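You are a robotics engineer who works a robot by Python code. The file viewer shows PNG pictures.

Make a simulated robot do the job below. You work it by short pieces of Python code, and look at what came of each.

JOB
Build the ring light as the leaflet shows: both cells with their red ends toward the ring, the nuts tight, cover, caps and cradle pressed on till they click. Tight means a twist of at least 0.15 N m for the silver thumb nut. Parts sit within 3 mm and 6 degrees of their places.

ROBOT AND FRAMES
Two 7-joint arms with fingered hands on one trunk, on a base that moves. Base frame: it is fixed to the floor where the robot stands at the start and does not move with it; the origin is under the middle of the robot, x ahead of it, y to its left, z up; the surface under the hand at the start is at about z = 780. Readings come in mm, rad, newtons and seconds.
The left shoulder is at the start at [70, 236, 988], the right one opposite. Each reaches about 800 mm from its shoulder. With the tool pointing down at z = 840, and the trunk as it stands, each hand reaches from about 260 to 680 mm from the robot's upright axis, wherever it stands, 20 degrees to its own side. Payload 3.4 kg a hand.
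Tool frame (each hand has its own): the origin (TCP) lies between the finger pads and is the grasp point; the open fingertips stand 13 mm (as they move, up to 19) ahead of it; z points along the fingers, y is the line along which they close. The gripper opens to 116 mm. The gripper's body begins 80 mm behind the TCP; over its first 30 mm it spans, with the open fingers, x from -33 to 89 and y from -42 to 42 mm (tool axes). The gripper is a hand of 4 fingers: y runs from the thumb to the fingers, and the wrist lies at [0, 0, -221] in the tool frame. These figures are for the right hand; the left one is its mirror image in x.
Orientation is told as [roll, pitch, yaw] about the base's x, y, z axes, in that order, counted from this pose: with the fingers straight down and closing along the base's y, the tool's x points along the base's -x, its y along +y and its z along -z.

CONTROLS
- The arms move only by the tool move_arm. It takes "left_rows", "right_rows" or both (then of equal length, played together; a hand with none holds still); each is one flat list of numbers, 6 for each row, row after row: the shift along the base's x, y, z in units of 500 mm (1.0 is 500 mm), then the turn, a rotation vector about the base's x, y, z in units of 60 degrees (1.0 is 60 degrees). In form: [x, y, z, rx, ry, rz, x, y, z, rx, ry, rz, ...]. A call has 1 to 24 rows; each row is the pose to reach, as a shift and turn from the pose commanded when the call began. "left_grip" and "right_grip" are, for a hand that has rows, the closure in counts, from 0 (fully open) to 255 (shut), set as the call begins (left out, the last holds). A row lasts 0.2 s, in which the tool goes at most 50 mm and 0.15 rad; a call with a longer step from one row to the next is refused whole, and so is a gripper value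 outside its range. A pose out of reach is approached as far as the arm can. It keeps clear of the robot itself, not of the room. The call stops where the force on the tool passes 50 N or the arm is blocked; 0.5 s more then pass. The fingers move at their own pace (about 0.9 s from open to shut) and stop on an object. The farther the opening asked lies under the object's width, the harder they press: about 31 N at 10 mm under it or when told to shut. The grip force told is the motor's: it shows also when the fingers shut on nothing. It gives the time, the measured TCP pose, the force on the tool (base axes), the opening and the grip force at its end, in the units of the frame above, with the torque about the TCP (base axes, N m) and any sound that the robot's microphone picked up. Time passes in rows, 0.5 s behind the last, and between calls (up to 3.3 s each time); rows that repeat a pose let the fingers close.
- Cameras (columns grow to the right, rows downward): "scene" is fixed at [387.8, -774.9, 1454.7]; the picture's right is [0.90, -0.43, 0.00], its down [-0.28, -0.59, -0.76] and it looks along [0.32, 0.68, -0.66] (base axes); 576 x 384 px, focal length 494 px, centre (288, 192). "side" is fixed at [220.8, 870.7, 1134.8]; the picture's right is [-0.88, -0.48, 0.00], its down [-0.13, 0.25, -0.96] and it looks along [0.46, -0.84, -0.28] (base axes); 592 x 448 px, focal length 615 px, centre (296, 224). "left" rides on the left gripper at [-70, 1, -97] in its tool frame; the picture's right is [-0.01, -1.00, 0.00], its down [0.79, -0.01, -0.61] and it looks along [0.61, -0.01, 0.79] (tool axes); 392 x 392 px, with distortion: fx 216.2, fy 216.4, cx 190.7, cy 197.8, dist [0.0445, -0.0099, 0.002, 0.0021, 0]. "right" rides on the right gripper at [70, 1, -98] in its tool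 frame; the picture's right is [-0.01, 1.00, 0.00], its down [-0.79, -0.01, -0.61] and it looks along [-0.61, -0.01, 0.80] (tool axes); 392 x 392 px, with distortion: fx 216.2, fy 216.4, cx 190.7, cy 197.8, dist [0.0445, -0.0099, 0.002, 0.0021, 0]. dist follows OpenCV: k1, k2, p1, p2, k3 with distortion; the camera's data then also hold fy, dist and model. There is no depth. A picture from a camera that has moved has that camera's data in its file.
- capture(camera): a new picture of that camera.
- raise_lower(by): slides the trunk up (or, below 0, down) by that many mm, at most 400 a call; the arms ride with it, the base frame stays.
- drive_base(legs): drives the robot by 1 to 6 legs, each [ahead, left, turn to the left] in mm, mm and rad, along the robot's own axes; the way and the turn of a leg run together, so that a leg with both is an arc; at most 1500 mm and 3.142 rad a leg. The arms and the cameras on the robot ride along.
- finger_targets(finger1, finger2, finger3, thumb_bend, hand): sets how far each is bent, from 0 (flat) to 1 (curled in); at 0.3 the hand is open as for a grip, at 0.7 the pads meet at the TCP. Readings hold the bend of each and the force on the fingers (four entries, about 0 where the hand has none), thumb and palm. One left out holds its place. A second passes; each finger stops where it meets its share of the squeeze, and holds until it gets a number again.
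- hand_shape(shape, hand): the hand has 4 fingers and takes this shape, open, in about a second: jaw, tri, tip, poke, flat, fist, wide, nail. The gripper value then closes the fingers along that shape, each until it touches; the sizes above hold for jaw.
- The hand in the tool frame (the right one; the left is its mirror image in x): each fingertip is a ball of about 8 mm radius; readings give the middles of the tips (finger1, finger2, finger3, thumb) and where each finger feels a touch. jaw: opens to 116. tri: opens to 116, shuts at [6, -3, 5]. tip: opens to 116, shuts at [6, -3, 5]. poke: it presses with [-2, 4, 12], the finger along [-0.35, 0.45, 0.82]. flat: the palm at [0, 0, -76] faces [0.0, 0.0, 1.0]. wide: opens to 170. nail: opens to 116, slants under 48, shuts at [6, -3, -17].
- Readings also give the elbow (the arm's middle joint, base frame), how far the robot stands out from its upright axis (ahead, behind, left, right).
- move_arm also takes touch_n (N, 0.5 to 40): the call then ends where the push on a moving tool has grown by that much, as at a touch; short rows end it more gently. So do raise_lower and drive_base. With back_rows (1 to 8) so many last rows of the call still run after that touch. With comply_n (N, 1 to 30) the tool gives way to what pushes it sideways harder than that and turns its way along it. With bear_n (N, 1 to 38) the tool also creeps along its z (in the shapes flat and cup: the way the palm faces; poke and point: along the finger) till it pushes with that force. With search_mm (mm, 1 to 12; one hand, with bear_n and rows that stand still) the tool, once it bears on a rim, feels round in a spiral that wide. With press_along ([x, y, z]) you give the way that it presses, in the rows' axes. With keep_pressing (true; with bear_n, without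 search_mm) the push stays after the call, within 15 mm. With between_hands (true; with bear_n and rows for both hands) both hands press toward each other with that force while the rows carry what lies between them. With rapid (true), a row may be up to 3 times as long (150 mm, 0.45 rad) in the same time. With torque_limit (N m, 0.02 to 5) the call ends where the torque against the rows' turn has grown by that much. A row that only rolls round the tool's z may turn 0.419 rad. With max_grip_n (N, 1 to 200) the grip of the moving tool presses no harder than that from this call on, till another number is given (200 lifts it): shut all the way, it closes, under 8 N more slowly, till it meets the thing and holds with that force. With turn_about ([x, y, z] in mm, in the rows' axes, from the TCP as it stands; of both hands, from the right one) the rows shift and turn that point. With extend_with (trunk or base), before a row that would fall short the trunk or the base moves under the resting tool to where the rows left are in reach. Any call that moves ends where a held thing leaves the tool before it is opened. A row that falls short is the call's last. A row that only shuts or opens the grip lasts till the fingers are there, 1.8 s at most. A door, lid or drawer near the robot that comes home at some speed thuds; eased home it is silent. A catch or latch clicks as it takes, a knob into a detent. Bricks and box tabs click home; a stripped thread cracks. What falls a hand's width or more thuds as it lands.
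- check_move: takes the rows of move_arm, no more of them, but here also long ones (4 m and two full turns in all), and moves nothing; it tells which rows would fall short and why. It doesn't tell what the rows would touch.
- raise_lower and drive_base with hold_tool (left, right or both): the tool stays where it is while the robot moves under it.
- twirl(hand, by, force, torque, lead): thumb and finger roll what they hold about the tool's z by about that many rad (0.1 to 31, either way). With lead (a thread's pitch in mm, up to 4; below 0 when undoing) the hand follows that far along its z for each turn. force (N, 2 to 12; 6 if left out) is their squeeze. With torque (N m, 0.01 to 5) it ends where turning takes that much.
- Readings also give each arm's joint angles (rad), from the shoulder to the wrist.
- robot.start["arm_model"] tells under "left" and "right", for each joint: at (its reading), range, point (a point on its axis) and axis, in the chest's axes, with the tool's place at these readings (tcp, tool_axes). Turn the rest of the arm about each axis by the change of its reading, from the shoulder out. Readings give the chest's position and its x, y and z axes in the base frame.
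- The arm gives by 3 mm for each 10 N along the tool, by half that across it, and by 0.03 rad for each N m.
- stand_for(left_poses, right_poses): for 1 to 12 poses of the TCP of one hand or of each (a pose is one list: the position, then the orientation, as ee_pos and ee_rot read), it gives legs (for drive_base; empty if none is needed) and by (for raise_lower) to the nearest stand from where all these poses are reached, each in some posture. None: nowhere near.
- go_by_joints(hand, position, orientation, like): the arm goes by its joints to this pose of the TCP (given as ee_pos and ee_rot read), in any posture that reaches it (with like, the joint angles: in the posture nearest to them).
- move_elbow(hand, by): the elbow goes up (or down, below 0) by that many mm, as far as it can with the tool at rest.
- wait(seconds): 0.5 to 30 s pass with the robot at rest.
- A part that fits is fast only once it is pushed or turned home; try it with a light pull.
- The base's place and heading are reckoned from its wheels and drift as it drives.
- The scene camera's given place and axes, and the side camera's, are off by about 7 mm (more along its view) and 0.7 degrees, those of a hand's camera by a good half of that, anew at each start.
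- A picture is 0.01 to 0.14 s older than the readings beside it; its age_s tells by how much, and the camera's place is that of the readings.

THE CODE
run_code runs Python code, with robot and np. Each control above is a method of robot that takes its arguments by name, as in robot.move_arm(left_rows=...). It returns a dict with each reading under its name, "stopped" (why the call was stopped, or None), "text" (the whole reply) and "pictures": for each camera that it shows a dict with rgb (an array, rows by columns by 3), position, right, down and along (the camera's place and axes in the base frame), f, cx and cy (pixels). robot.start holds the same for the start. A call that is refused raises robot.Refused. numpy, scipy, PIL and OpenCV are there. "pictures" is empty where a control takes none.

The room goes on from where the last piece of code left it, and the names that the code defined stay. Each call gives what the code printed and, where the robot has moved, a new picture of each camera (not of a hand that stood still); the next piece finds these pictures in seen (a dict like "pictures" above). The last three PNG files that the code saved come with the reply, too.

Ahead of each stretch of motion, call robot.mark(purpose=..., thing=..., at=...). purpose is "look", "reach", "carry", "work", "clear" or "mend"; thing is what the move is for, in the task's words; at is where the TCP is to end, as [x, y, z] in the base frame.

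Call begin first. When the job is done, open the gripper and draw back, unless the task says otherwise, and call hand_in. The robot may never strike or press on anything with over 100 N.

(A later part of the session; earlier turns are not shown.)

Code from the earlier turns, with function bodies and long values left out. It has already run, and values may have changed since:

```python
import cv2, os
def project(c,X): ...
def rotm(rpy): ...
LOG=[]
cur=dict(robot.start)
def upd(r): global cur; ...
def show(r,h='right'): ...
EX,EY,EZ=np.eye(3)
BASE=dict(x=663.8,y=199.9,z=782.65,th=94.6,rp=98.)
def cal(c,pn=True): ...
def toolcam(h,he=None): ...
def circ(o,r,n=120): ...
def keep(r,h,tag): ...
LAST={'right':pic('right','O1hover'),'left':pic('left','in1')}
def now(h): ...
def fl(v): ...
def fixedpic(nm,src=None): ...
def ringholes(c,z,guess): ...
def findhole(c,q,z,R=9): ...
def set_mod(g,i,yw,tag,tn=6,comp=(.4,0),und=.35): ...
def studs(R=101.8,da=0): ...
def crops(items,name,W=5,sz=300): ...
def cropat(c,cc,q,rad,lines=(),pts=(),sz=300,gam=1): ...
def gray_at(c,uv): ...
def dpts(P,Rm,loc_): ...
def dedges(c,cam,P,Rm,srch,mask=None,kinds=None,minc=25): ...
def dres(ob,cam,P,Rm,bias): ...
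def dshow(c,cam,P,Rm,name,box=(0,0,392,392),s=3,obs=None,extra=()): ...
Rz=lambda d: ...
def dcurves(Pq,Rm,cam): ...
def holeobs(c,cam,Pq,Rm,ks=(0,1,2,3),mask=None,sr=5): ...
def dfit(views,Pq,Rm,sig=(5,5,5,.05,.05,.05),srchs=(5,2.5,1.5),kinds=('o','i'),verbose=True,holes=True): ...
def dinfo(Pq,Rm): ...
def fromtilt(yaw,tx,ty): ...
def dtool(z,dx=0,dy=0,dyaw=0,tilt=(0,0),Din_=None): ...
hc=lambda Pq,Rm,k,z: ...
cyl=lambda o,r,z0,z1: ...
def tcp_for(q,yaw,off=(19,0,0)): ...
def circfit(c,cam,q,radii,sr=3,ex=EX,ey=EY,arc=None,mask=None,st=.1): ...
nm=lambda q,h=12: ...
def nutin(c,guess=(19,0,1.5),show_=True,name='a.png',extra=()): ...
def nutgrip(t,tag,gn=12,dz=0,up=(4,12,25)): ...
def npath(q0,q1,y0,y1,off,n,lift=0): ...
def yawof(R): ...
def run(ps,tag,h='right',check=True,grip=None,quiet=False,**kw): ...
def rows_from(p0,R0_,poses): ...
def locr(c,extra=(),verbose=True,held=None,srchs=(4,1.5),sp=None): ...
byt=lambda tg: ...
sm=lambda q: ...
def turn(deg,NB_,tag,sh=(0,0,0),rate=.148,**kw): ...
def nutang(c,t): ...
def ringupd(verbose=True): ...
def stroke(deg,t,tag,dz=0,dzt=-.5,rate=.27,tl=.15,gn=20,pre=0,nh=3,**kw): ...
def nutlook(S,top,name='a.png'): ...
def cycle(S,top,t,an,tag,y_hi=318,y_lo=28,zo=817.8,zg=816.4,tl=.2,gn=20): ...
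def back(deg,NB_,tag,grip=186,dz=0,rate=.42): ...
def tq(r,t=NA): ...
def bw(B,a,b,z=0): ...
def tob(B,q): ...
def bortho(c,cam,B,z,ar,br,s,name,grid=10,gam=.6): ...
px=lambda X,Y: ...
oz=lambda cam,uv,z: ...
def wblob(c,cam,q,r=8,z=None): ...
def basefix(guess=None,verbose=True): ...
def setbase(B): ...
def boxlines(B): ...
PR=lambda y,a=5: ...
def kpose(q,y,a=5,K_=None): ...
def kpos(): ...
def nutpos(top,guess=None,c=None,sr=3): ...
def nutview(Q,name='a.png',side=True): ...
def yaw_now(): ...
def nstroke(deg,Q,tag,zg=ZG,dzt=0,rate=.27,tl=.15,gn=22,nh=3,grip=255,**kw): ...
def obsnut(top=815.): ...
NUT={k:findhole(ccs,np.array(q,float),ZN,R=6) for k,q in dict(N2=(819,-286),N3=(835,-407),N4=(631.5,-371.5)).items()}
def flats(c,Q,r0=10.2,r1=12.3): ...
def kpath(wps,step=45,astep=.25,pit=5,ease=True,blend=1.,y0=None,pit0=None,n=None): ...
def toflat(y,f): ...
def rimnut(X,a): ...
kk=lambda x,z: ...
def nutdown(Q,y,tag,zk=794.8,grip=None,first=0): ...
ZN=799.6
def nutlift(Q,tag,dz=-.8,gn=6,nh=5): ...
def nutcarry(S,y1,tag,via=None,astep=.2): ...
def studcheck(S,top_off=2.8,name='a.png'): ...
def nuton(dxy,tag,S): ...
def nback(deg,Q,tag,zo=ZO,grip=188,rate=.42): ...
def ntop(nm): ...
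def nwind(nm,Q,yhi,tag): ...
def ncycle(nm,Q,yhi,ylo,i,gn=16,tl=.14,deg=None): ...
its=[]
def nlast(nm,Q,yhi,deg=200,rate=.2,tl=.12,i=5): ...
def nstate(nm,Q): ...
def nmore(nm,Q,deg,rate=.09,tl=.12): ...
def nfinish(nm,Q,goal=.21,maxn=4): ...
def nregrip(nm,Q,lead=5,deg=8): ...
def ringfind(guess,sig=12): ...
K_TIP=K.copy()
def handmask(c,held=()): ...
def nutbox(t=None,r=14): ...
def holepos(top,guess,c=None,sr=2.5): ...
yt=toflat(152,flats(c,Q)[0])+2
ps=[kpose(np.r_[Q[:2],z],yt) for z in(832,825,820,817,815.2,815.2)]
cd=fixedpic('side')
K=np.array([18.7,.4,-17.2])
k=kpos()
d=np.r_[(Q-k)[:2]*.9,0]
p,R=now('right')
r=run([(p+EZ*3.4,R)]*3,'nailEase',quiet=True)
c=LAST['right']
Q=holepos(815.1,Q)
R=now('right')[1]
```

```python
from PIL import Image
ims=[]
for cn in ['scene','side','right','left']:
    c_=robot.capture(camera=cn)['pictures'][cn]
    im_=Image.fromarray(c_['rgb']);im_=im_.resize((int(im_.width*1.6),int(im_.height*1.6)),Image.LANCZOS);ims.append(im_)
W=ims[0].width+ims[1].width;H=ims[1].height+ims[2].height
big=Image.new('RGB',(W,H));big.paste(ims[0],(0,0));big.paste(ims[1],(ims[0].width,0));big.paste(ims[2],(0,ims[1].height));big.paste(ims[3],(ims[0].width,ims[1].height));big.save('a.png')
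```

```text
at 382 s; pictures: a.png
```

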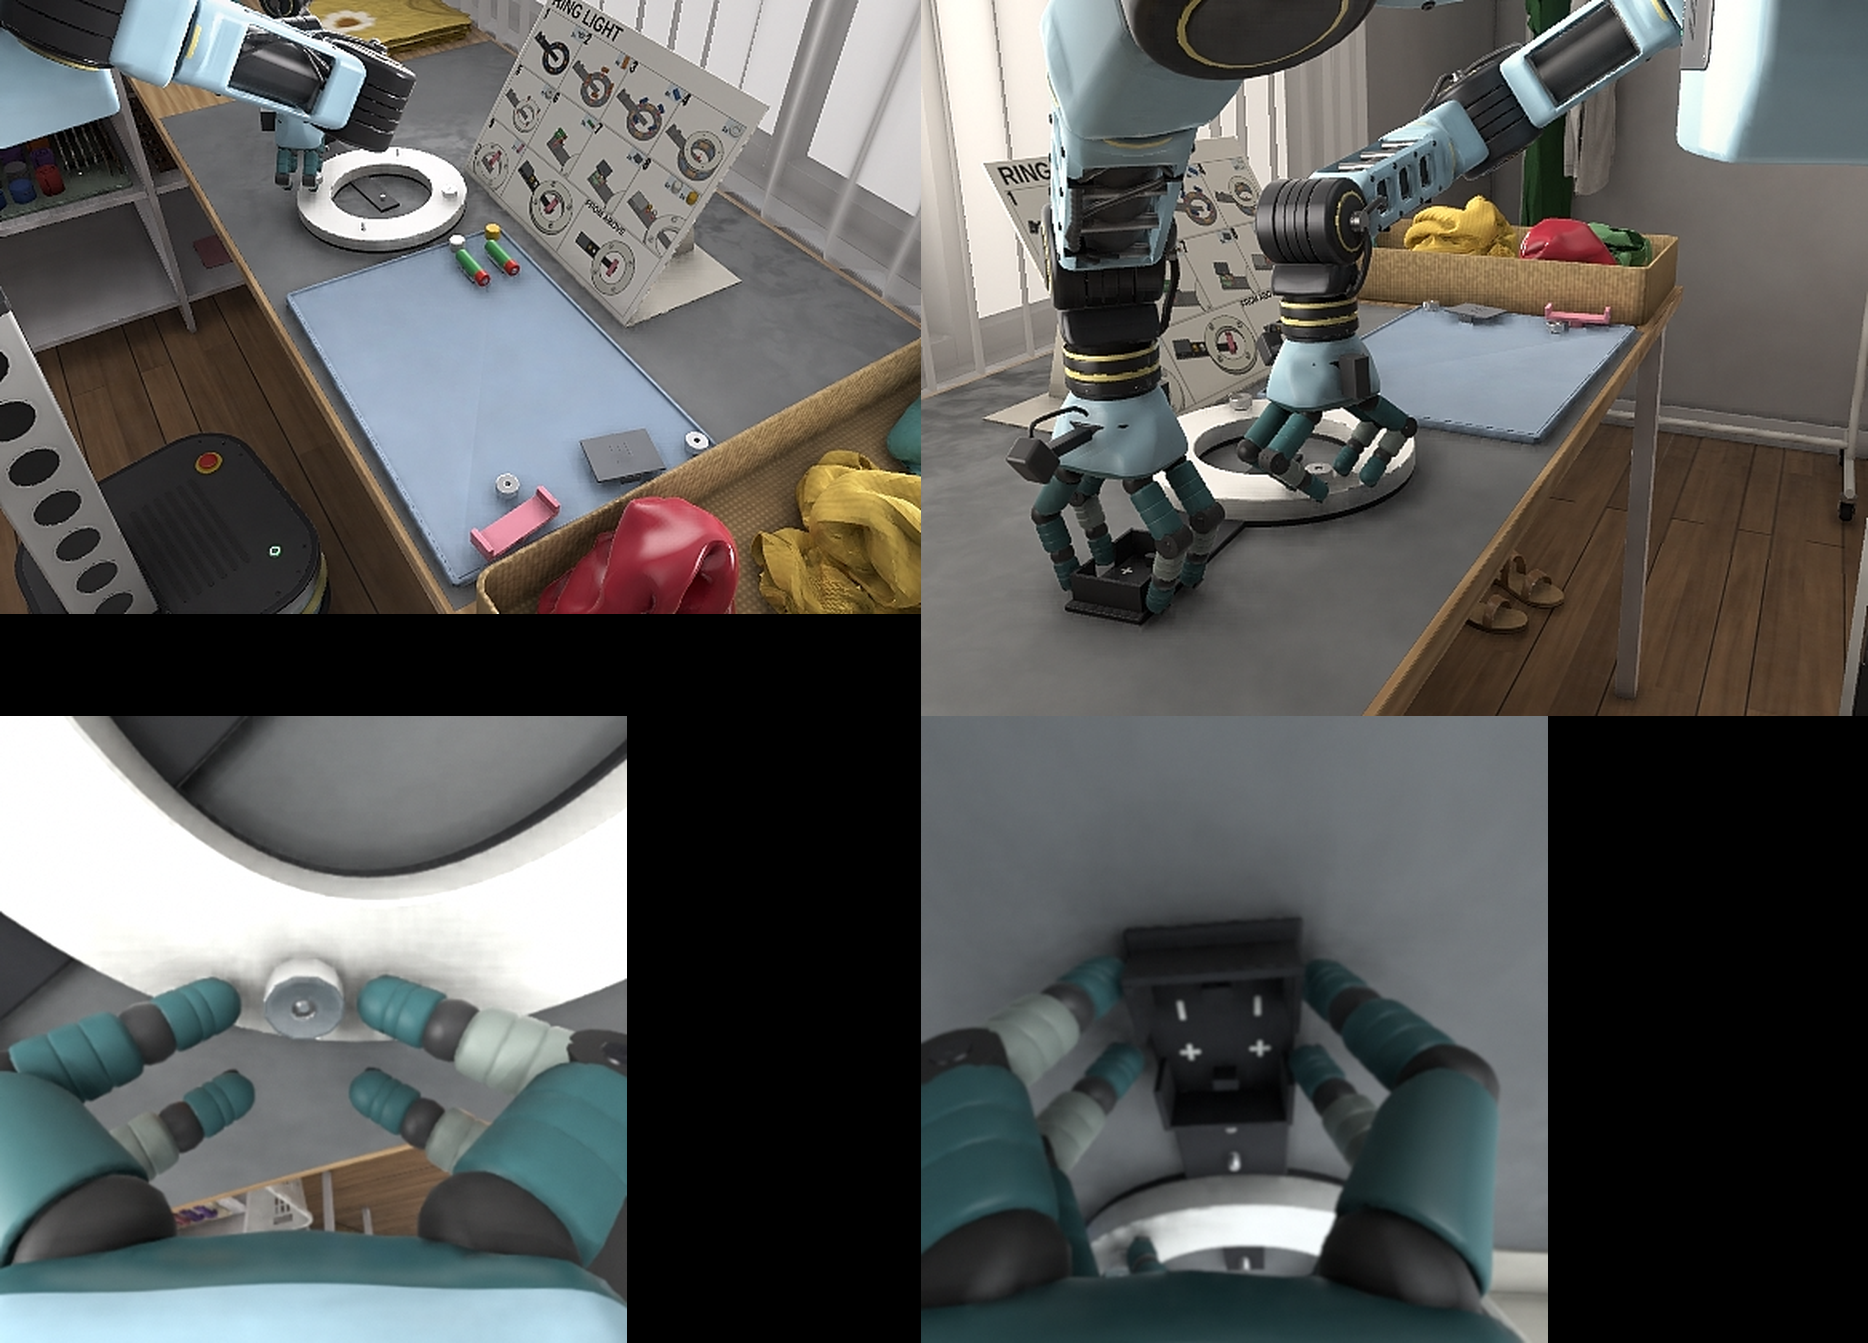

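```python
c=keep(cur,'right','chk0');c['held']=[nutbox()];locr(c);Q=nutpos(815.1,Q);R=now('right')[1]
print(Q,kpos(),'off tool',(R.T@np.r_[(Q-kpos())[:2],0])[:2],flats(c,Q),yaw_now())
robot.mark(purpose='work',thing='silver thumb nut',at=fl(kpose(np.r_[Q[:2],812.3],yaw_now()-8)[0]))
r=nstroke(-7,Q,'N2v1',zg=812.4,rate=.04,tl=.26,gn=24,nh=4)
Q=nstate('N2',Q)
```

```text
chk0 12 rms 0.13 [-1.93  0.16 -0.13  0.    0.01 -0.  ] bias 0.03
[625.33 232.02 815.1 ] [624.87 232.76 812.19] off tool [0.72 0.49] (np.float32(4.6865582), np.float32(0.33516777)) 155.92609443788223
t 384.5 stopped None | pos [609.4, 242.4, 796.5] rot [  0.17  -4.76 148.91] F [-0.8, -0.6, -0.3] M [-0.05, 0.03, 0.03] gap 9.5 grip 23.7
N2v1 10 rms 0.11 [-0.99  0.11  0.56  0.    0.01 -0.  ] bias 0.03
K [627.43 231.1  811.92] yaw 149.0 torque about stud 0.047 [[18.9, 12.7, -17.6], None, None, [19.3, -9.5, -19.2]] [21.3, 0.0, 0.0, 0.1, 20.8, 0.1] [[2.793, -3.665]] left F [1.9, -0.3, -0.2] [0.0, -0.02, 0.01]
  turned 1412.425636643298 off [-1.73  0.55] flat 5.6 yaw 29.0 [[18.1, 16.3, -18.1], [-19.3, 4.2, -20.9], [-19.3, -4.1, -19.7], [19.2, -13.3, -18.4]]
at 384 s; pictures: scene, right, side, a.png
```

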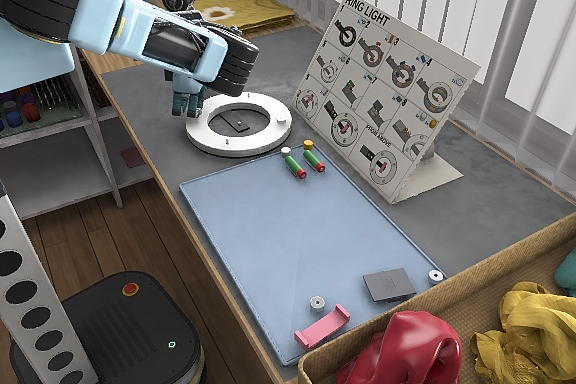

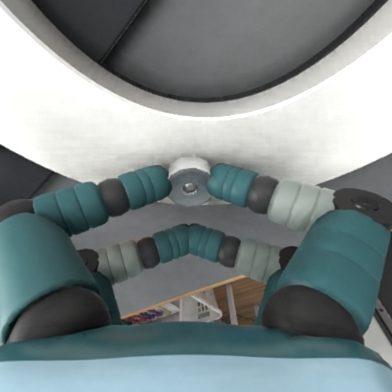

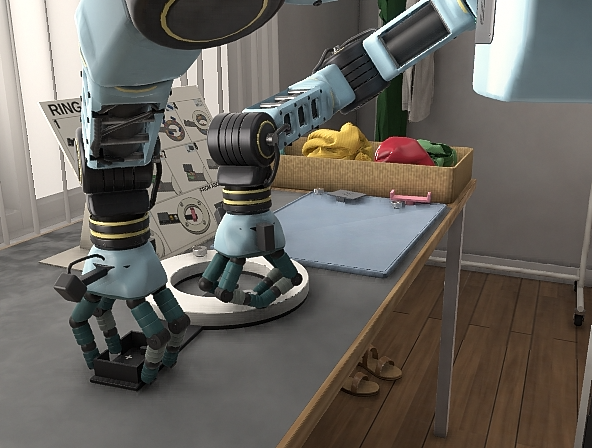

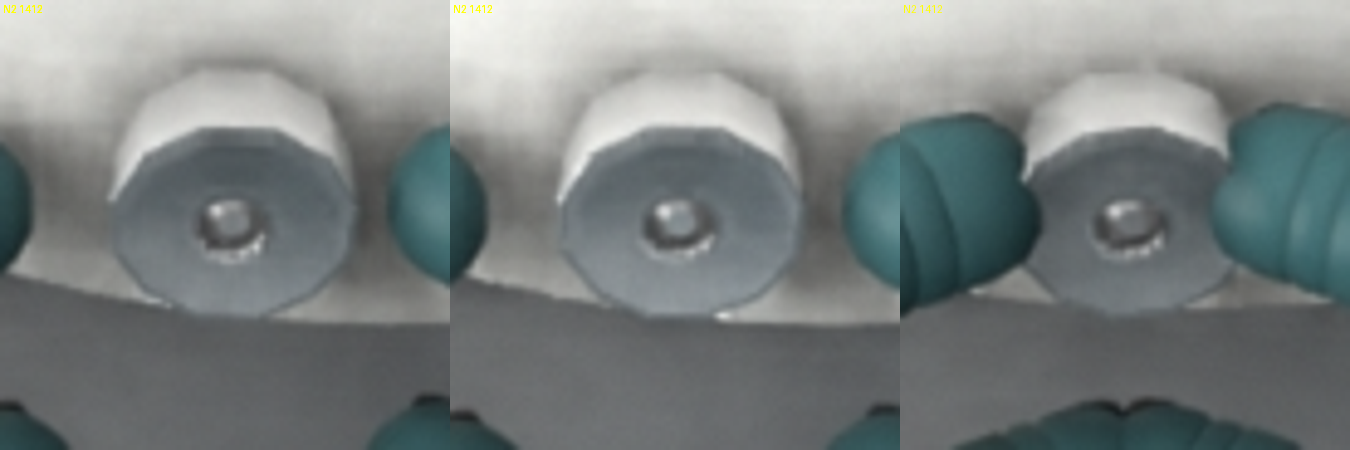

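```python
def tq2(e,t=(18.7,0.5)):
    R=rotm(e['right_ee_rot']);F=np.array(e['right_contact_force']);a_=R@np.array([t[0],t[1],0])/1000;return e['right_moment'][2]-(a_[0]*F[1]-a_[1]*F[0])
for e in LOG:
    if e.get('t',0)>255 and 'right_fingertips' in e:
        f=np.array(e['right_fingertips']);R=rotm(e['right_ee_rot']);Ft=R.T@np.array(e['right_contact_force'])
        print('%.1f %s yaw %6.1f z %.1f tq %6.3f Ft %s g %4.1f f1 %s th %s ff %s %s'%(e['t'],e['right_shape'],np.degrees(e['right_ee_rot'][2]),e['right_ee_pos'][2],tq2(e),np.round(Ft,1),e['right_gripper_force'],f[0],f[3],[e['right_finger forces'][i] for i in(0,4)],(e['stopped'] or '')[:60]))
```

```text
255.8 tip yaw   79.6 z 817.7 tq  0.197 Ft [-2.2  1.9 -1.2] g 12.6 f1 [19.3 17.3  3.4] th [ 19.1 -16.2   4.3] ff [5.7, 14.8] stopped in row 10 (right hand): the torque grew by the amoun
257.6 tip yaw   88.9 z 821.0 tq  0.012 Ft [-1.4  0.6  0.1] g  0.0 f1 [18.8 23.4  3.9] th [ 18.3 -23.1   3.6] ff [0.0, 0.1] 
262.5 tip yaw    5.2 z 820.5 tq  0.023 Ft [ 3.4  0.8 -0.6] g 24.1 f1 [19.3  4.8  2.6] th [19.5 -5.4  3.4] ff [0.1, 0.0] stopped in row 19 (right hand): the held thing left the tool
265.2 tip yaw   94.7 z 820.9 tq  0.024 Ft [ 0.6  0.8 -0.7] g  0.1 f1 [19.2 26.2  4.7] th [ 19.3 -24.7   3.9] ff [0.1, 0.1] 
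267.3 tip yaw   87.8 z 819.0 tq  0.084 Ft [ 0.7  1.9 -0.7] g 23.8 f1 [18.8 14.7  3.3] th [ 18.2 -11.5   1.8] ff [20.8, 18.7] 
268.7 tip yaw   81.1 z 818.9 tq  0.099 Ft [-1.6  0.5  0.3] g 24.6 f1 [19.2 14.4  2.2] th [ 17.8 -12.5   2.6] ff [18.9, 20.0] 
270.1 tip yaw   74.2 z 819.5 tq  0.085 Ft [ 0.2 -0.3  0.6] g 23.8 f1 [19.2 14.4  2.2] th [ 17.8 -12.5   2.6] ff [21.0, 20.4] 
270.6 tip yaw   74.2 z 819.6 tq  0.121 Ft [-0.3  1.1 -0.4] g 23.9 f1 [19.2 14.4  2.2] th [ 17.8 -12.5   2.6] ff [21.0, 20.6] 
272.6 tip yaw   66.3 z 818.5 tq  0.215 Ft [-0.8  1.3 -0.1] g 30.9 f1 [19.2 14.4  2.2] th [ 17.8 -12.5   2.6] ff [28.3, 27.9] 
273.8 tip yaw   62.4 z 819.0 tq  0.351 Ft [-0.2  1.1  0.2] g 31.9 f1 [19.2 14.4  2.2] th [ 17.8 -12.5   2.6] ff [29.2, 29.2] 
278.6 tip yaw -158.1 z 831.7 tq -0.009 Ft [ 0.4 -0.5  0.4] g  0.2 f1 [18.9 24.3  5.2] th [ 17.8 -23.6   3.8] ff [0.0, 0.1] 
280.1 tip yaw -157.2 z 805.0 tq -0.011 Ft [-0.2 -0.1 -0.3] g  0.0 f1 [18.9 24.3  5.2] th [ 17.8 -23.6   3.8] ff [0.0, 0.0] 
284.8 tip yaw  -21.7 z 863.1 tq  0.004 Ft [0.8 0.2 0.6] g 10.4 f1 [18.8  5.2  3.5] th [18.4 -4.6  3.5] ff [0.0, 0.0] 
288.9 tip yaw  158.0 z 834.9 tq  0.002 Ft [-0.1  0.7 -0.9] g 10.2 f1 [18.8  5.2  3.5] th [18.4 -4.6  3.5] ff [0.0, 0.0] 
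291.8 tip yaw  162.7 z 831.0 tq -0.012 Ft [-0.7 -0.1 -0.1] g 10.1 f1 [18.8  5.2  3.5] th [18.4 -4.6  3.5] ff [0.1, 0.0] 
294.4 tip yaw  166.3 z 803.4 tq  0.014 Ft [ 0.5 -0.8  0.4] g  0.1 f1 [19.  24.   4.9] th [ 18.1 -23.1   5.2] ff [0.0, 0.1] stopped in row 10 (right hand): the force on the tool change
296.5 tip yaw  166.3 z 823.3 tq  0.051 Ft [-0.3  0.6  0.7] g  5.7 f1 [19.  16.9  3.9] th [ 17.9 -17.1   3.9] ff [4.7, 4.7] 
300.9 tip yaw  -22.3 z 862.4 tq  0.005 Ft [ 0.4  0.3 -0.1] g  6.2 f1 [19.  16.9  3.9] th [ 17.9 -17.1   3.9] ff [4.6, 4.7] 
304.3 tip yaw  -22.3 z 821.7 tq -0.014 Ft [ 0.  -0.2  0.2] g  5.7 f1 [19.2 17.9  4.1] th [ 18.1 -15.8   3.9] ff [5.2, 4.6] stopped in row 13 (right hand): the force on the tool change
309.2 tip yaw   32.6 z 818.9 tq  0.028 Ft [-3.4  2.5 -0.4] g 10.9 f1 [18.4 16.1  4. ] th [ 18.1 -16.9   4.6] ff [11.0, 9.4] 
312.8 tip yaw  -21.8 z 821.1 tq  0.005 Ft [-0.3 -0.3  0.6] g  0.0 f1 [19.4 23.3  3.7] th [ 18.3 -23.1   5.4] ff [0.1, 0.1] 
318.6 tip yaw   33.1 z 820.3 tq  0.038 Ft [ 0.9 -1.1 -0.6] g 15.3 f1 [19.1 16.8  3.8] th [ 19.4 -15.2   3.8] ff [15.3, 16.6] 
322.9 tip yaw  -35.8 z 821.8 tq -0.003 Ft [-0.6 -0.2 -0. ] g  0.1 f1 [19.4 22.4  4.6] th [ 19.5 -23.9   4.3] ff [0.0, 0.0] 
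328.0 tip yaw   28.0 z 819.3 tq  0.038 Ft [ 0.6  0.5 -0.3] g 16.0 f1 [18.7 17.3  3.4] th [ 18.9 -15.8   4.7] ff [16.1, 15.1] 
331.8 tip yaw  -10.9 z 820.8 tq  0.014 Ft [-0.9  0.2  0.2] g  0.0 f1 [18.5 22.9  5.6] th [ 18.1 -22.9   4.3] ff [0.0, 0.1] 
337.0 tip yaw   43.7 z 820.2 tq  0.036 Ft [ 2.2  0.4 -1. ] g 16.7 f1 [18.6 14.   3.6] th [ 18.4 -13.9   2.4] ff [13.2, 12.5] 
340.5 tip yaw  -26.9 z 820.5 tq  0.007 Ft [ 0.  -0.2 -1. ] g  0.1 f1 [19.1 22.7  3.8] th [ 18.4 -23.3   5.4] ff [0.0, 0.0] 
345.6 tip yaw  145.4 z 818.5 tq  0.138 Ft [ 2.1  1.6 -0.7] g 31.4 f1 [18.8 13.1  3.8] th [ 18.5 -13.4   1.4] ff [27.8, 26.7] stopped in row 23 (right hand): the torque grew by the amoun
346.5 tip yaw  141.9 z 819.8 tq  0.178 Ft [0.5 2.  0.3] g 31.6 f1 [18.8 13.1  3.8] th [ 18.5 -13.4   1.4] ff [28.5, 26.7] 
347.7 tip yaw  138.7 z 818.8 tq -0.003 Ft [-1.6  3.6  0.1] g 31.1 f1 [19.  12.5  2.5] th [ 17.9 -12.2   1.5] ff [25.9, 23.4] 
349.1 tip yaw  132.6 z 819.0 tq  0.051 Ft [-2.7  0.5  0.3] g 30.9 f1 [19.  12.5  2.5] th [ 17.9 -12.2   1.5] ff [25.2, 24.6] 
351.0 tip yaw  154.0 z 821.7 tq -0.049 Ft [ 0.1  0.  -0.3] g  0.1 f1 [19.5 23.   5.3] th [ 19.2 -23.6   5. ] ff [0.1, 0.1] 
353.2 tip yaw  146.2 z 819.3 tq  0.020 Ft [ 0.1  0.  -0. ] g 31.0 f1 [18.8 15.3  4.4] th [ 19.9 -10.1   2.6] ff [27.1, 27.6] 
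354.2 tip yaw  146.4 z 819.9 tq -0.002 Ft [ 1.  -1.2 -0.6] g 31.2 f1 [18.8 15.3  4.4] th [ 19.9 -10.1   2.6] ff [28.5, 29.3] stopped in row 3 (right hand): the torque grew by the amount
358.3 tip yaw  154.9 z 818.9 tq -0.020 Ft [-2.5  0.5 -8.1] g  0.1 f1 [19.9 24.1  4. ] th [ 17.8 -23.3   4. ] ff [0.3, 0.3] 
360.3 tip yaw  155.2 z 819.1 tq -0.049 Ft [-0.3 -0.5 -4.9] g  0.1 f1 [19.9 24.1  4. ] th [ 17.8 -23.3   4. ] ff [0.0, 0.0] 
362.1 tip yaw  155.0 z 822.3 tq -0.018 Ft [-0.3  0.7  1.5] g  0.1 f1 [19.5 23.8  5.2] th [ 17.8 -23.3   4. ] ff [0.0, 0.1] 
363.2 tip yaw  155.1 z 819.3 tq  0.007 Ft [ 0.1 -0.2 -0.5] g  0.1 f1 [19.5 23.8  5.2] th [ 17.8 -23.3   4. ] ff [0.1, 0.0] 
365.4 tip yaw  155.1 z 820.2 tq -0.006 Ft [-0.7  0.2 -0.7] g  0.0 f1 [18.9 23.5  4.7] th [ 17.8 -23.3   4. ] ff [0.0, 0.1] 
368.0 tip yaw  143.5 z 821.0 tq  0.033 Ft [-0.8  2.3 -4.5] g  0.1 f1 [19.3 13.4  4.1] th [ 19.  -10.3   5. ] ff [0.1, 0.0] stopped in row 11 (right hand): the held thing left the tool
369.6 tip yaw  151.9 z 821.5 tq  0.011 Ft [ 0.5 -0.5  0.2] g  0.0 f1 [18.9 23.9  4. ] th [ 19.6 -24.3   4.9] ff [0.0, 0.0] 
371.0 tip yaw  151.9 z 818.3 tq  0.020 Ft [ 0.8  0.5 -9.6] g  0.1 f1 [18.9 23.9  4. ] th [ 19.6 -24.3   4.9] ff [0.0, 0.0] 
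373.2 tip yaw  152.0 z 818.1 tq -0.025 Ft [-7.3  1.2 -0. ] g 15.2 f1 [19.4 10.9  2.8] th [18.3 -9.9  2.6] ff [10.3, 8.0] 
375.4 tip yaw  151.9 z 826.9 tq  0.022 Ft [ 0.   1.2 -0.4] g  0.0 f1 [18.7 24.8  4.6] th [ 18.9 -25.4   4.3] ff [0.0, 0.0] 
376.3 nail yaw  151.9 z 826.9 tq -0.030 Ft [0.6 0.  0.2] g  0.0 f1 [18.9 64.6  4.6] th [ 19.5 -64.5   4.9] ff [0.0, 0.0] 
377.6 nail yaw  151.9 z 825.8 tq -0.008 Ft [-0.7  0.1 -0.7] g  0.1 f1 [ 18.9  28.6 -14. ] th [ 18.9 -25.4 -15.8] ff [0.0, 0.0] 
379.3 nail yaw  155.7 z 803.8 tq -0.021 Ft [-0.3 -0.1  0.6] g  0.1 f1 [ 18.9  24.1 -16.8] th [ 18.4 -23.7 -17.6] ff [0.0, 0.0] 
381.6 nail yaw  155.9 z 796.1 tq  0.075 Ft [-1.5 -0.3 -9.3] g  0.1 f1 [ 19.   24.3 -17.8] th [ 18.7 -25.2 -18. ] ff [0.5, 0.7] 
382.2 nail yaw  156.0 z 797.5 tq  0.012 Ft [ 0.4 -0.4 -0.8] g  0.0 f1 [ 18.3  23.  -17.2] th [ 18.1 -25.  -17.1] ff [0.1, 0.2] 
384.5 nail yaw  148.9 z 796.5 tq  0.047 Ft [-0.3  0.9  0.3] g 23.7 f1 [ 18.1  16.3 -18.1] th [ 19.2 -13.3 -18.4] ff [21.3, 20.8]
at 384 s; pictures: none, as the robot has not moved
```

```python
def tooloff(Q):
    R=now('right')[1];return (R.T@np.r_[(Q-kpos())[:2],0])[:2]
def recentre(Q,yt,tag,grip=None,dz=0,g=1.):
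    p,R=now('right');k=kpos();y=yaw_now();yt=y+(yt-y+180)%360-180;kq=np.r_[k[:2]+(Q[:2]-k[:2])*g,k[2]+dz]
    n=max(1,int(np.ceil(abs(np.radians(yt-y))/.13)))
    ps=([(p+EZ*dz,R)] if grip is not None else [])+[kpose(k+(kq-k)*(i+1)/n,y+(yt-y)*(i+1)/n) for i in range(n)]
    r=run(ps,tag,grip=grip,quiet=True);c=LAST['right'];c['held']=[nutbox()];locr(c,verbose=False);Qn=nutpos(Q[2],Q)
    print('off tool',tooloff(Qn),'flat %.1f yaw %.1f'%(flats(c,Qn)[0],yaw_now()),'Kz %.1f'%kpos()[2],r['right_contact_force'],r['right_finger_gap']);return Qn
robot.mark(purpose='work',thing='silver thumb nut',at=fl(kpose(np.r_[Q[:2],812.5],160.5)[0]))
Q=recentre(Q,160.5,'N2v2',grip=184,dz=.6,g=.7)
nutview(Q)
```

```text
few edges 7
off tool [0.46 0.55] flat 3.9 yaw 160.5 Kz 812.0 [1.0, 0.4, -0.2] 31.9
at 386 s; pictures: scene, right, side, a.png
```

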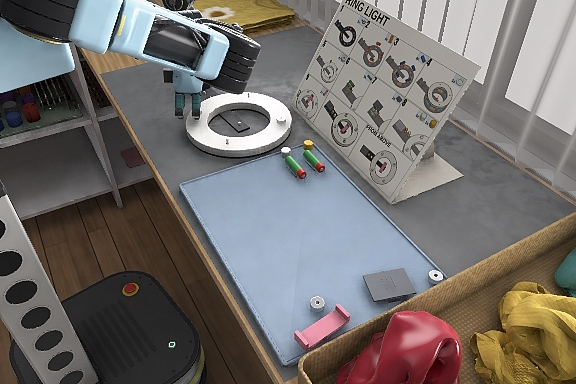

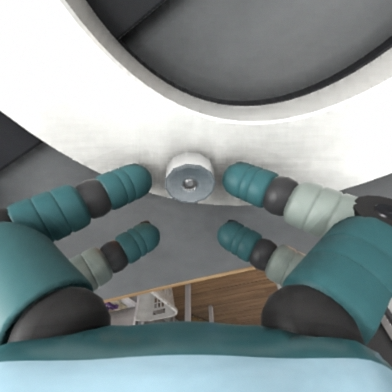

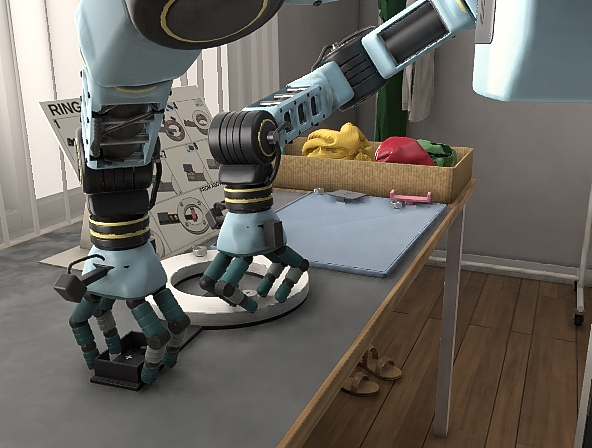

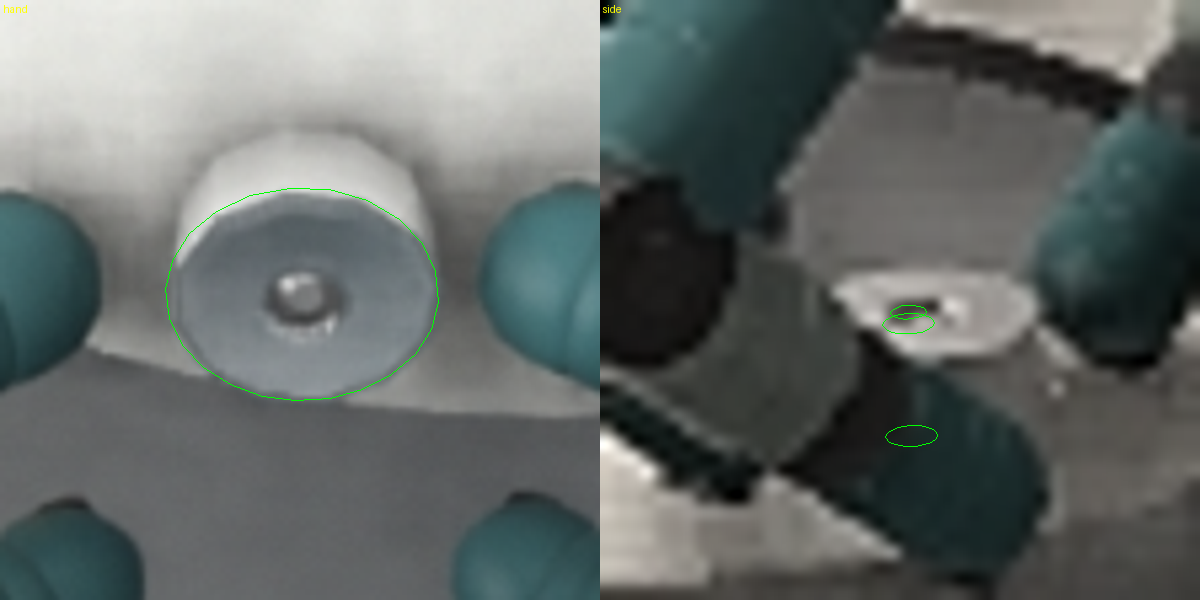

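```python
def twist(deg,tag,tl=.22,gn=200,nh=4,rate=.09,opengrip=184,dz=0,up=0):
    p,R=now('right');tot=-np.radians(deg);n=int(np.ceil(abs(tot)/rate))
    rows=[0,0,dz/500,0,0,0]*nh
    for u in np.arange(1,n+1)/n: rows+=[0,0,dz/500,0,0,tot*u/np.radians(60)]
    y1=yaw_now()
    r=upd(robot.move_arm(right_rows=[float(x) for x in rows],turn_about=[float(x) for x in R@K],right_grip=255,max_grip_n=gn,torque_limit=tl));c=keep(r,'right',tag)
    print('stopped',r['stopped'],'| turned %.1f'%((y1-yaw_now()+20)%360-20),'tq %.3f'%tq(r,K),'F',r['right_contact_force'],'M',r['right_moment'],r['right_finger forces'],r['right_fingertips'],r.get('right_touch'),[v for k_,v in r.items() if 'sound' in k_ or 'hear' in k_])
    return r
robot.mark(purpose='work',thing='silver thumb nut',at=fl(kpose(np.r_[Q[:2],812.4],146.5)[0]))
r=twist(14,'N2v3');cA=LAST['right']
r2=upd(robot.move_arm(right_rows=[0.]*6,right_grip=184));keep(r2,'right','N2v4');show(r2)
print(r['text'][:300])
for c in(cA,LAST['right']):
    c['held']=[nutbox()];locr(c,verbose=False);Qn=nutpos(815.1,Q,c=c);print(Qn,flats(c,Qn));its.append((cropat(c,cal(c),Qn,18,[],sz=450),c['tag']))
Q=Qn;print(tooloff(Q));crops(its[-3:],'a.png',3,450)
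```

```text
stopped None | turned 13.7 tq 0.275 F [-0.1, -3.5, -0.6] M [0.02, 0.05, 0.22] [30.0, 0.0, 0.0, 0.0, 27.2, 0.0] [[19.5, 17.5, -19.4], [-19.4, 4.9, -19.2], [-18.8, -5.2, -19.8], [19.0, -14.5, -19.0]] [[18.3, 13.2, -19.0], None, None, [18.6, -10.0, -18.9]] []
t 390.2 stopped None | pos [607.6, 245.5, 798.9] rot [ -0.17  -5.21 146.51] F [-0.3, 0.6, -0.1] M [-0.06, 0.03, 0.02] gap 32.3 grip 0.2
t: 388.9
left_ee_pos: [665.9, 408.7, 798.9]
left_ee_rot: [-0.004, 0.008, 1.656]
left_contact_force: [1.5, 0.7, -0.4]
left_moment: [0.0, -0.01, 0.03]
left_finger_gap: 55.0
left_gripper_force: 0.0
left_shape: jaw
left_bend: [0.51, 0.51, 0.51, 0.51]
left_finger forces: [0.1, 0.0, 1.5, 0.0, 0.1, 0.0]
le
[625.08 231.52 815.1 ] (np.float32(4.1067863), np.float32(0.4071278))
[624.83 231.27 815.1 ] (np.float32(4.680514), np.float32(0.28999788))
[0.48 1.48]
at 390 s; pictures: scene, right, side, a.png
```

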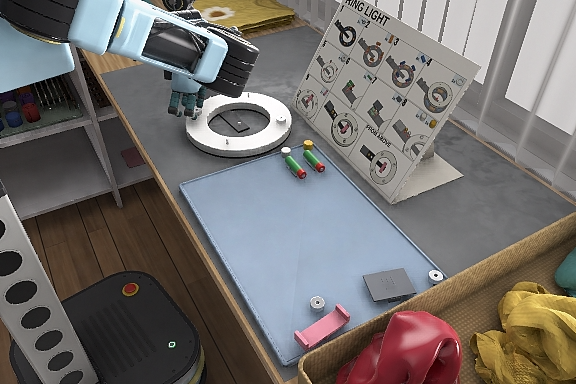

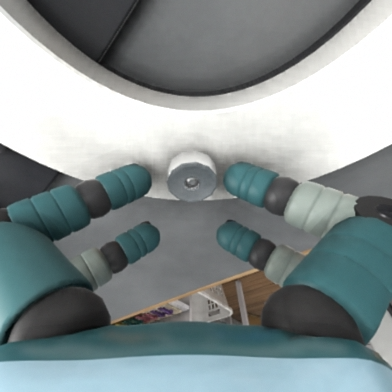

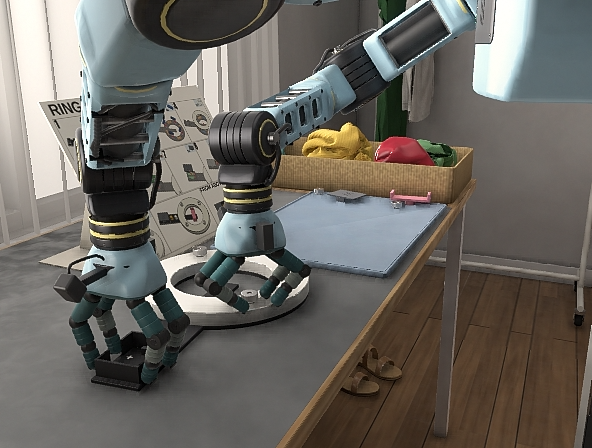

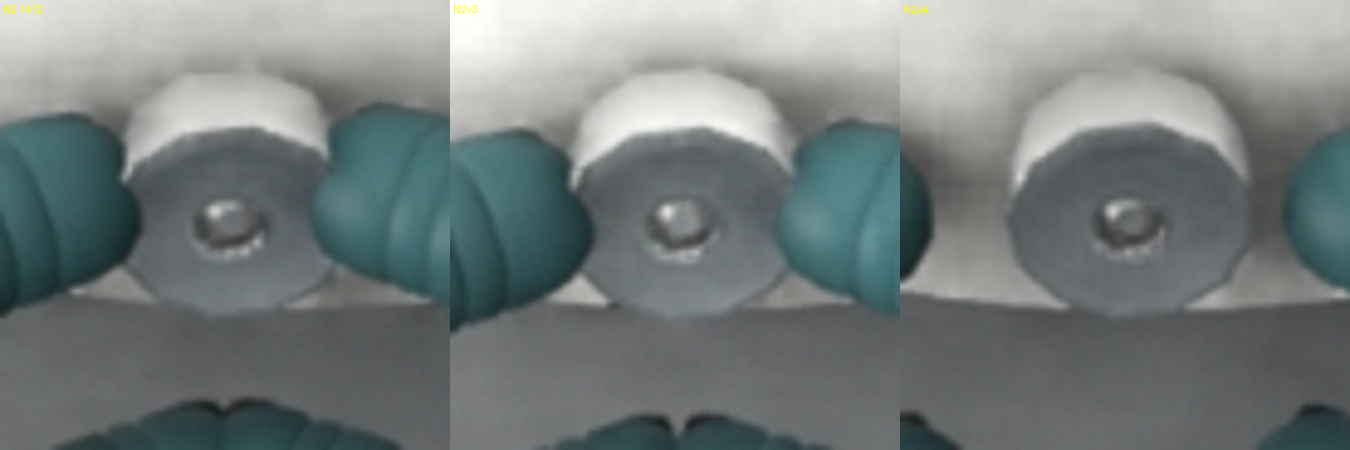

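```python
pR,RR=now('right');pL,RL=now('left');k=kpos()
B1=dict(BASE);B1.update(x=666.,y=189.,th=95.)
Qt=np.r_[666+102.2*np.cos(np.radians(140)),189+102.2*np.sin(np.radians(140)),815.1];d=(Qt-Q)*[1,1,0];e=d/np.linalg.norm(d)
dl=np.array([-22.5,19.4,0]);k1=np.r_[(Q-e*15)[:2],k[2]+.3]
robot.mark(purpose='mend',thing='base',at=fl(pR+(k1-k)+d+e*2.5))
r=run([(pR+(k1-k)*u,RR) for u in(.5,1)],'hook',quiet=True)
u=np.cumsum([0,.6,1,1,1,1,.5]);u/=u[-1]
rr=np.concatenate([np.r_[(d+e*2.5)*v/500,0,0,0] for v in u]);lr=np.concatenate([np.r_[dl*v/500,0,0,0] for v in u])
print(robot.check_move(right_rows=fl(rr) if False else [float(x) for x in rr],left_rows=[float(x) for x in lr])['text'])
r=upd(robot.move_arm(right_rows=[float(x) for x in rr],left_rows=[float(x) for x in lr],right_grip=228));keep(r,'right','drawn');keep(r,'left','drawn');show(r);show(r,'left');print(r['right_finger forces'],r['left_finger forces'])
a2=ringfind(np.array([666,189.]))
```

```text
every row is in reach
left fingertips at the last pose, as now bent (base frame): [[605.0, 445.0, 793.0], [608.0, 407.0, 794.0], [680.0, 413.0, 794.0], [677.0, 450.0, 795.0]]
right fingertips at the last pose, as now bent (base frame): [[585.0, 228.0, 814.0], [553.0, 249.0, 817.0], [580.0, 289.0, 818.0], [611.0, 269.0, 814.0]]
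t 393.8 stopped None | pos [581.6, 258.5, 799.7] rot [ -0.29  -5.21 146.51] F [2.7, -1.8, 0.5] M [0.04, 0.05, -0.02] gap 12.4 grip 0.0
t 393.8 stopped None | pos [642.9, 430.0, 798.9] rot [-0.29  0.34 94.71] F [1.1, -1.4, -0.3] M [0.0, -0.01, -0.01] gap 55.2 grip 0.0
[2.8, 0.1, 0.1, 0.1, 3.4, 0.0] [0.0, 0.0, 0.0, 0.1, 0.2, 0.0]
ring side [677.82 185.25] scene [676.89 185.47]
at 394 s; pictures: scene, right, left, side
```

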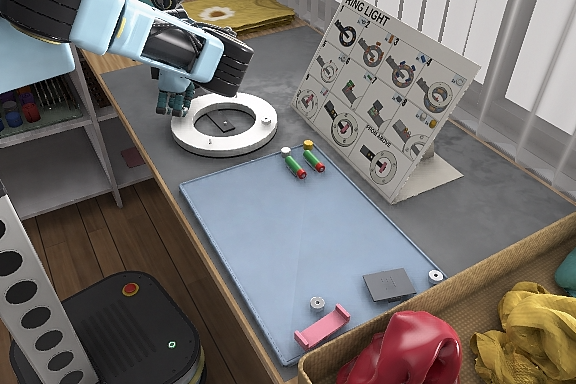

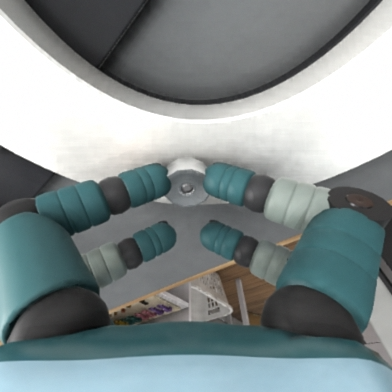

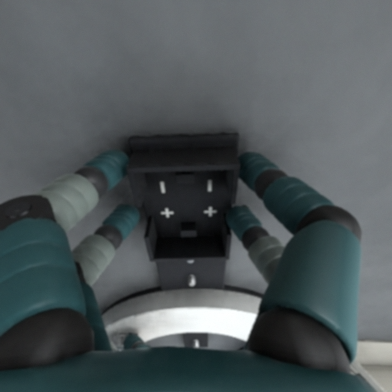

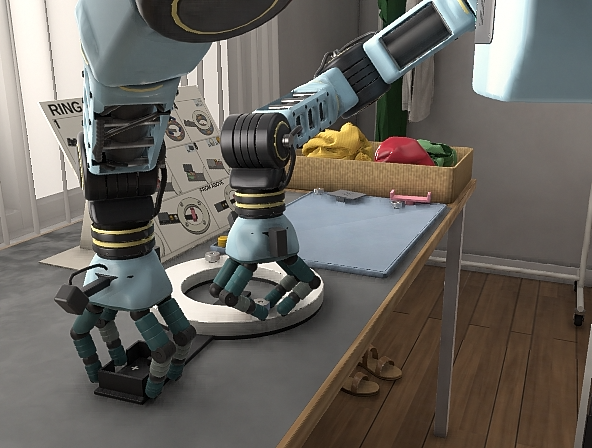

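```python
B=dict(BASE);B.update(x=677.9,y=186.0,th=97.5);setbase(B)
c=LAST['right'];c['held']=[nutbox()];locr(c);Q0=nutpos(815.1,kpos());print('nut0',Q0)
cs=fixedpic('scene');cd=fixedpic('side')
N4=NUT['N4'];yN=118
p,R=now('right');k=kpos()
wps=[(k+EZ*32,146.5),(np.r_[k[0]+10,k[1]-70,875],142),(np.r_[N4[:2]+[0,40],880],yN+2),(np.r_[N4[:2],876],yN)]
ps=[(p,R)]+kpath(wps,step=46,astep=.13,blend=.6)
robot.mark(purpose='reach',thing='silver thumb nut',at=fl(kpose(np.r_[N4[:2],797],yN,K_=K_TIP)[0]));print(len(ps))
r=run(ps,'N4a',grip=184,rapid=True)
r=upd(robot.hand_shape(shape='tip',hand='right'));K=np.array([18.9,.7,4.2]);c=keep(r,'right','N4b');show(r)
Q=nutpos(ZN,N4,sr=5);print(Q,flats(c,Q),kpos());nutview(Q,side=False)
```

```text
drawn 10 rms 0.14 [-0.35 -0.01 -0.12 -0.    0.   -0.  ] bias 0.05
nut0 [596.45 248.65 815.1 ]
17
t 398.9 stopped None | pos [619.9, -352.0, 861.7] rot [ -0.06  -4.98 118.2 ] F [-0.1, 1.0, 0.0] M [-0.01, -0.04, -0.02] gap 32.7 grip 0.0
{"right joints allow a turn about the tool's z of": [3.491, -2.618]}
t 399.8 stopped None | pos [619.9, -352.0, 861.7] rot [ -0.06  -4.98 118.2 ] F [-0.3, 1.1, 0.6] M [0.03, 0.03, -0.05] gap 113.9 grip 0.1
[ 631.21 -371.35  799.6 ] (np.float32(8.270364), np.float32(0.3013886)) [ 629.89 -369.78  853.78]
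at 400 s; pictures: scene, right, side, a.png
```

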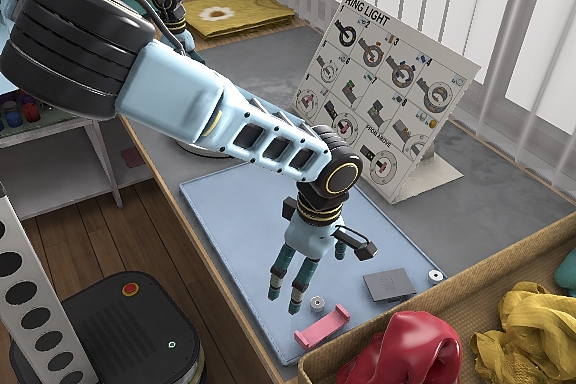

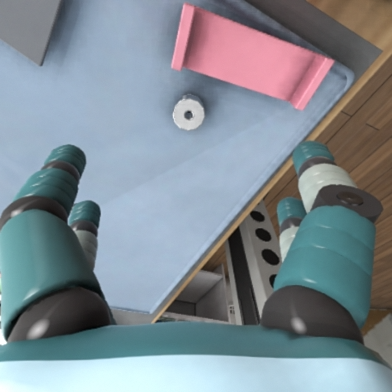

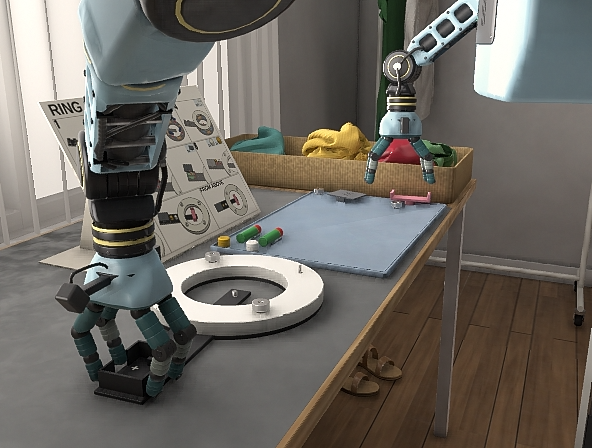

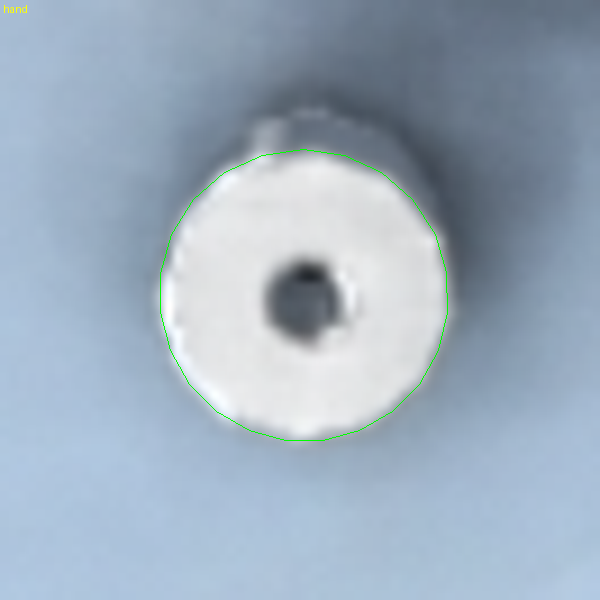

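```python
cd=fixedpic('side');cam=cal(cd);a2=ringfind(np.array([677.5,185.3]),sig=3)
n0=circfit(cd,cam,np.r_[Q0[:2],815.1],[(11.3,1),(3.1,.8)],sr=3,st=.125)[0]
print('nut0 side',n0,'th from it',np.degrees(np.arctan2(Q0[1]-186.,Q0[0]-677.9))-45,np.hypot(Q0[1]-186.,Q0[0]-677.9))
B=dict(BASE);B.update(x=a2[0]+.4,y=a2[1]+.7);B['th']=float(np.degrees(np.arctan2(Q0[1]-B['y'],Q0[0]-B['x']))-45);setbase(B);print(BASE);SS=studs(102.2);print(SS)
crops([(cropat(cd,cam,np.r_[s_[:2],808],18,sm(s_),sz=400),str(i)) for i,s_ in enumerate(SS)],'b.png',4,400)
Q=nutdown(Q,128.3,'N4d',grip=182)
```

```text
ring side [677.06 186.52] scene [676.74 189.49]
nut0 side [596.7  249.27 815.1 ] th from it 97.43425854325227 102.75672685963096
{'x': np.float64(677.4588618055009), 'y': np.float64(187.22023240447768), 'z': 784.890358229355, 'th': 97.82778845553335, 'rp': 98.05464308496677, 'pa': 13.07756363288085, 'pb': 8.14968034582283, 'ro': 125.02694272166622, 'ri': 74.92711886688421}
[array([596.02, 248.97, 784.89]), array([615.71, 105.78, 784.89]), array([758.89, 125.47, 784.89]), array([739.21, 268.66, 784.89])]
t 403.6 stopped stopped in row 15 (right hand): the force on the tool changed by as much as was asked; the commanded pose now lies on the row's line, as far along as the tool got | pos [618.8, -354.6, 803.3] rot [  0.    -5.21 128.06] F [0.6, -0.8, 0.6] M [0.03, -0.03, -0.03] gap 32.9 grip 0.0
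{"right joints allow a turn about the tool's z of": [3.491, -2.269], 'stopped in row 15 (right hand)': "the force on the tool changed by as much as was asked; the commanded pose now lies on the row's line, as far along as the tool got"}
[ 630.96 -372.6   799.6 ] [ 630.64 -371.72  796.  ] off [0.89 0.29] (np.float32(9.201839), np.float32(0.2733375)) 8.149326681425123
at 404 s; pictures: scene, right, side, b.png, a.png
```

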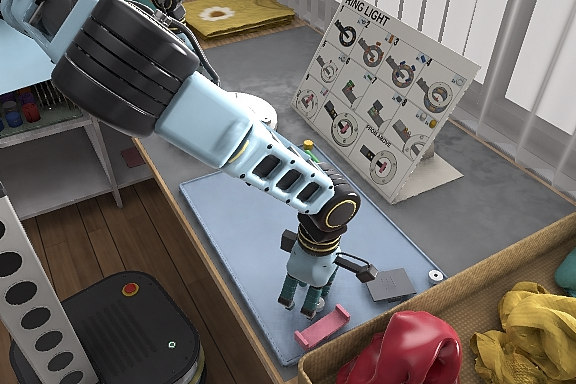

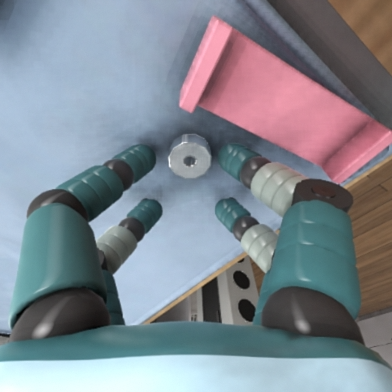

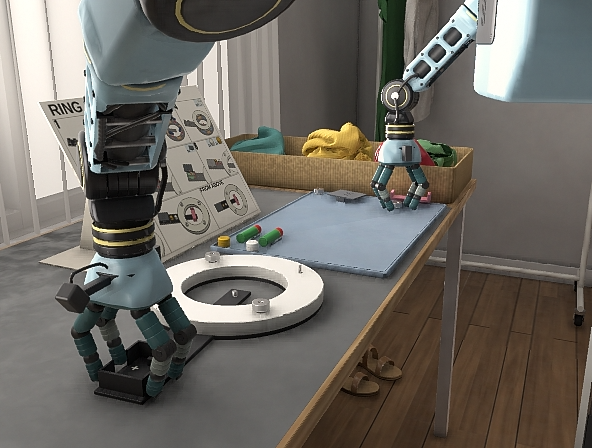

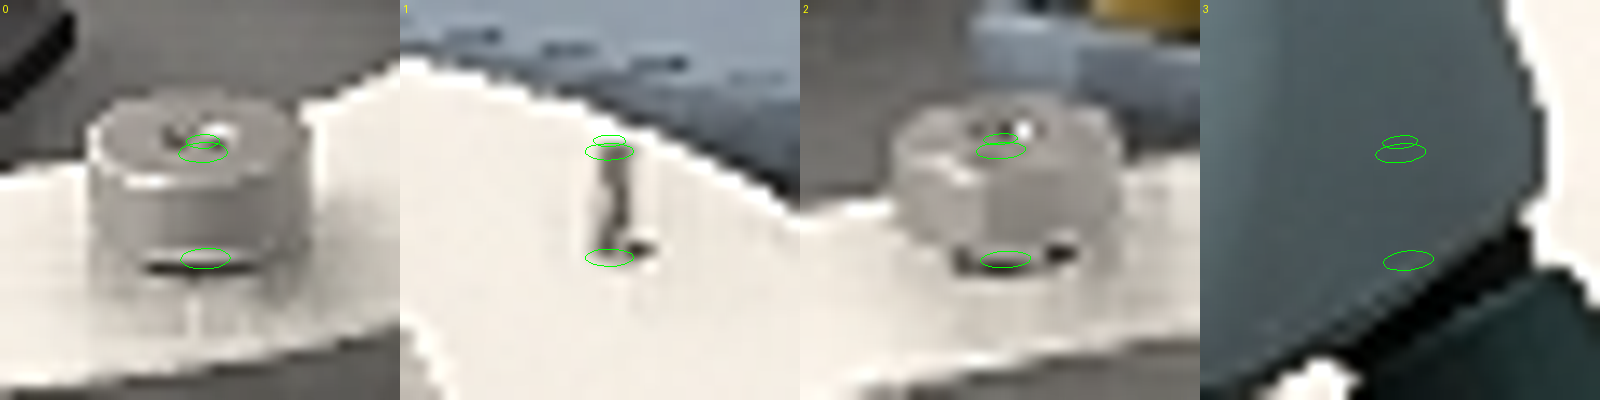

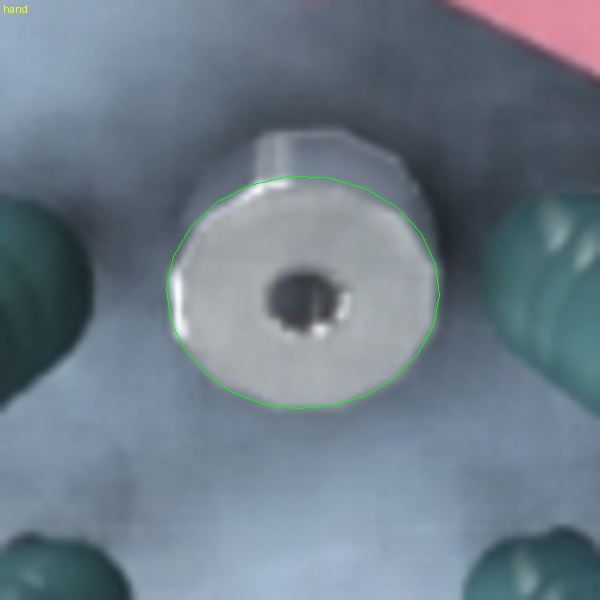

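```python
r=nutlift(Q,'N4l',dz=-.3)
```

```text
t 406.0 stopped None | pos [617.0, -355.5, 823.1] rot [  0.    -5.21 128.06] F [0.0, 0.1, -0.3] M [-0.03, 0.01, -0.01] gap 13.8 grip 6.1
{'right_touch': [[18.9, 11.1, 3.7], None, None, [17.3, -11.5, 3.4]], "right joints allow a turn about the tool's z of": [3.491, -2.269]}
[5.0, 0.0, 0.0, 0.0, 5.0, 0.1] [[19.0, 17.4, 4.7], [-19.0, 7.1, 3.6], [-19.6, -4.9, 3.5], [19.5, -18.5, 4.7]]
off [ 0.04 -1.87]
at 406 s; pictures: scene, right, side, a.png
```

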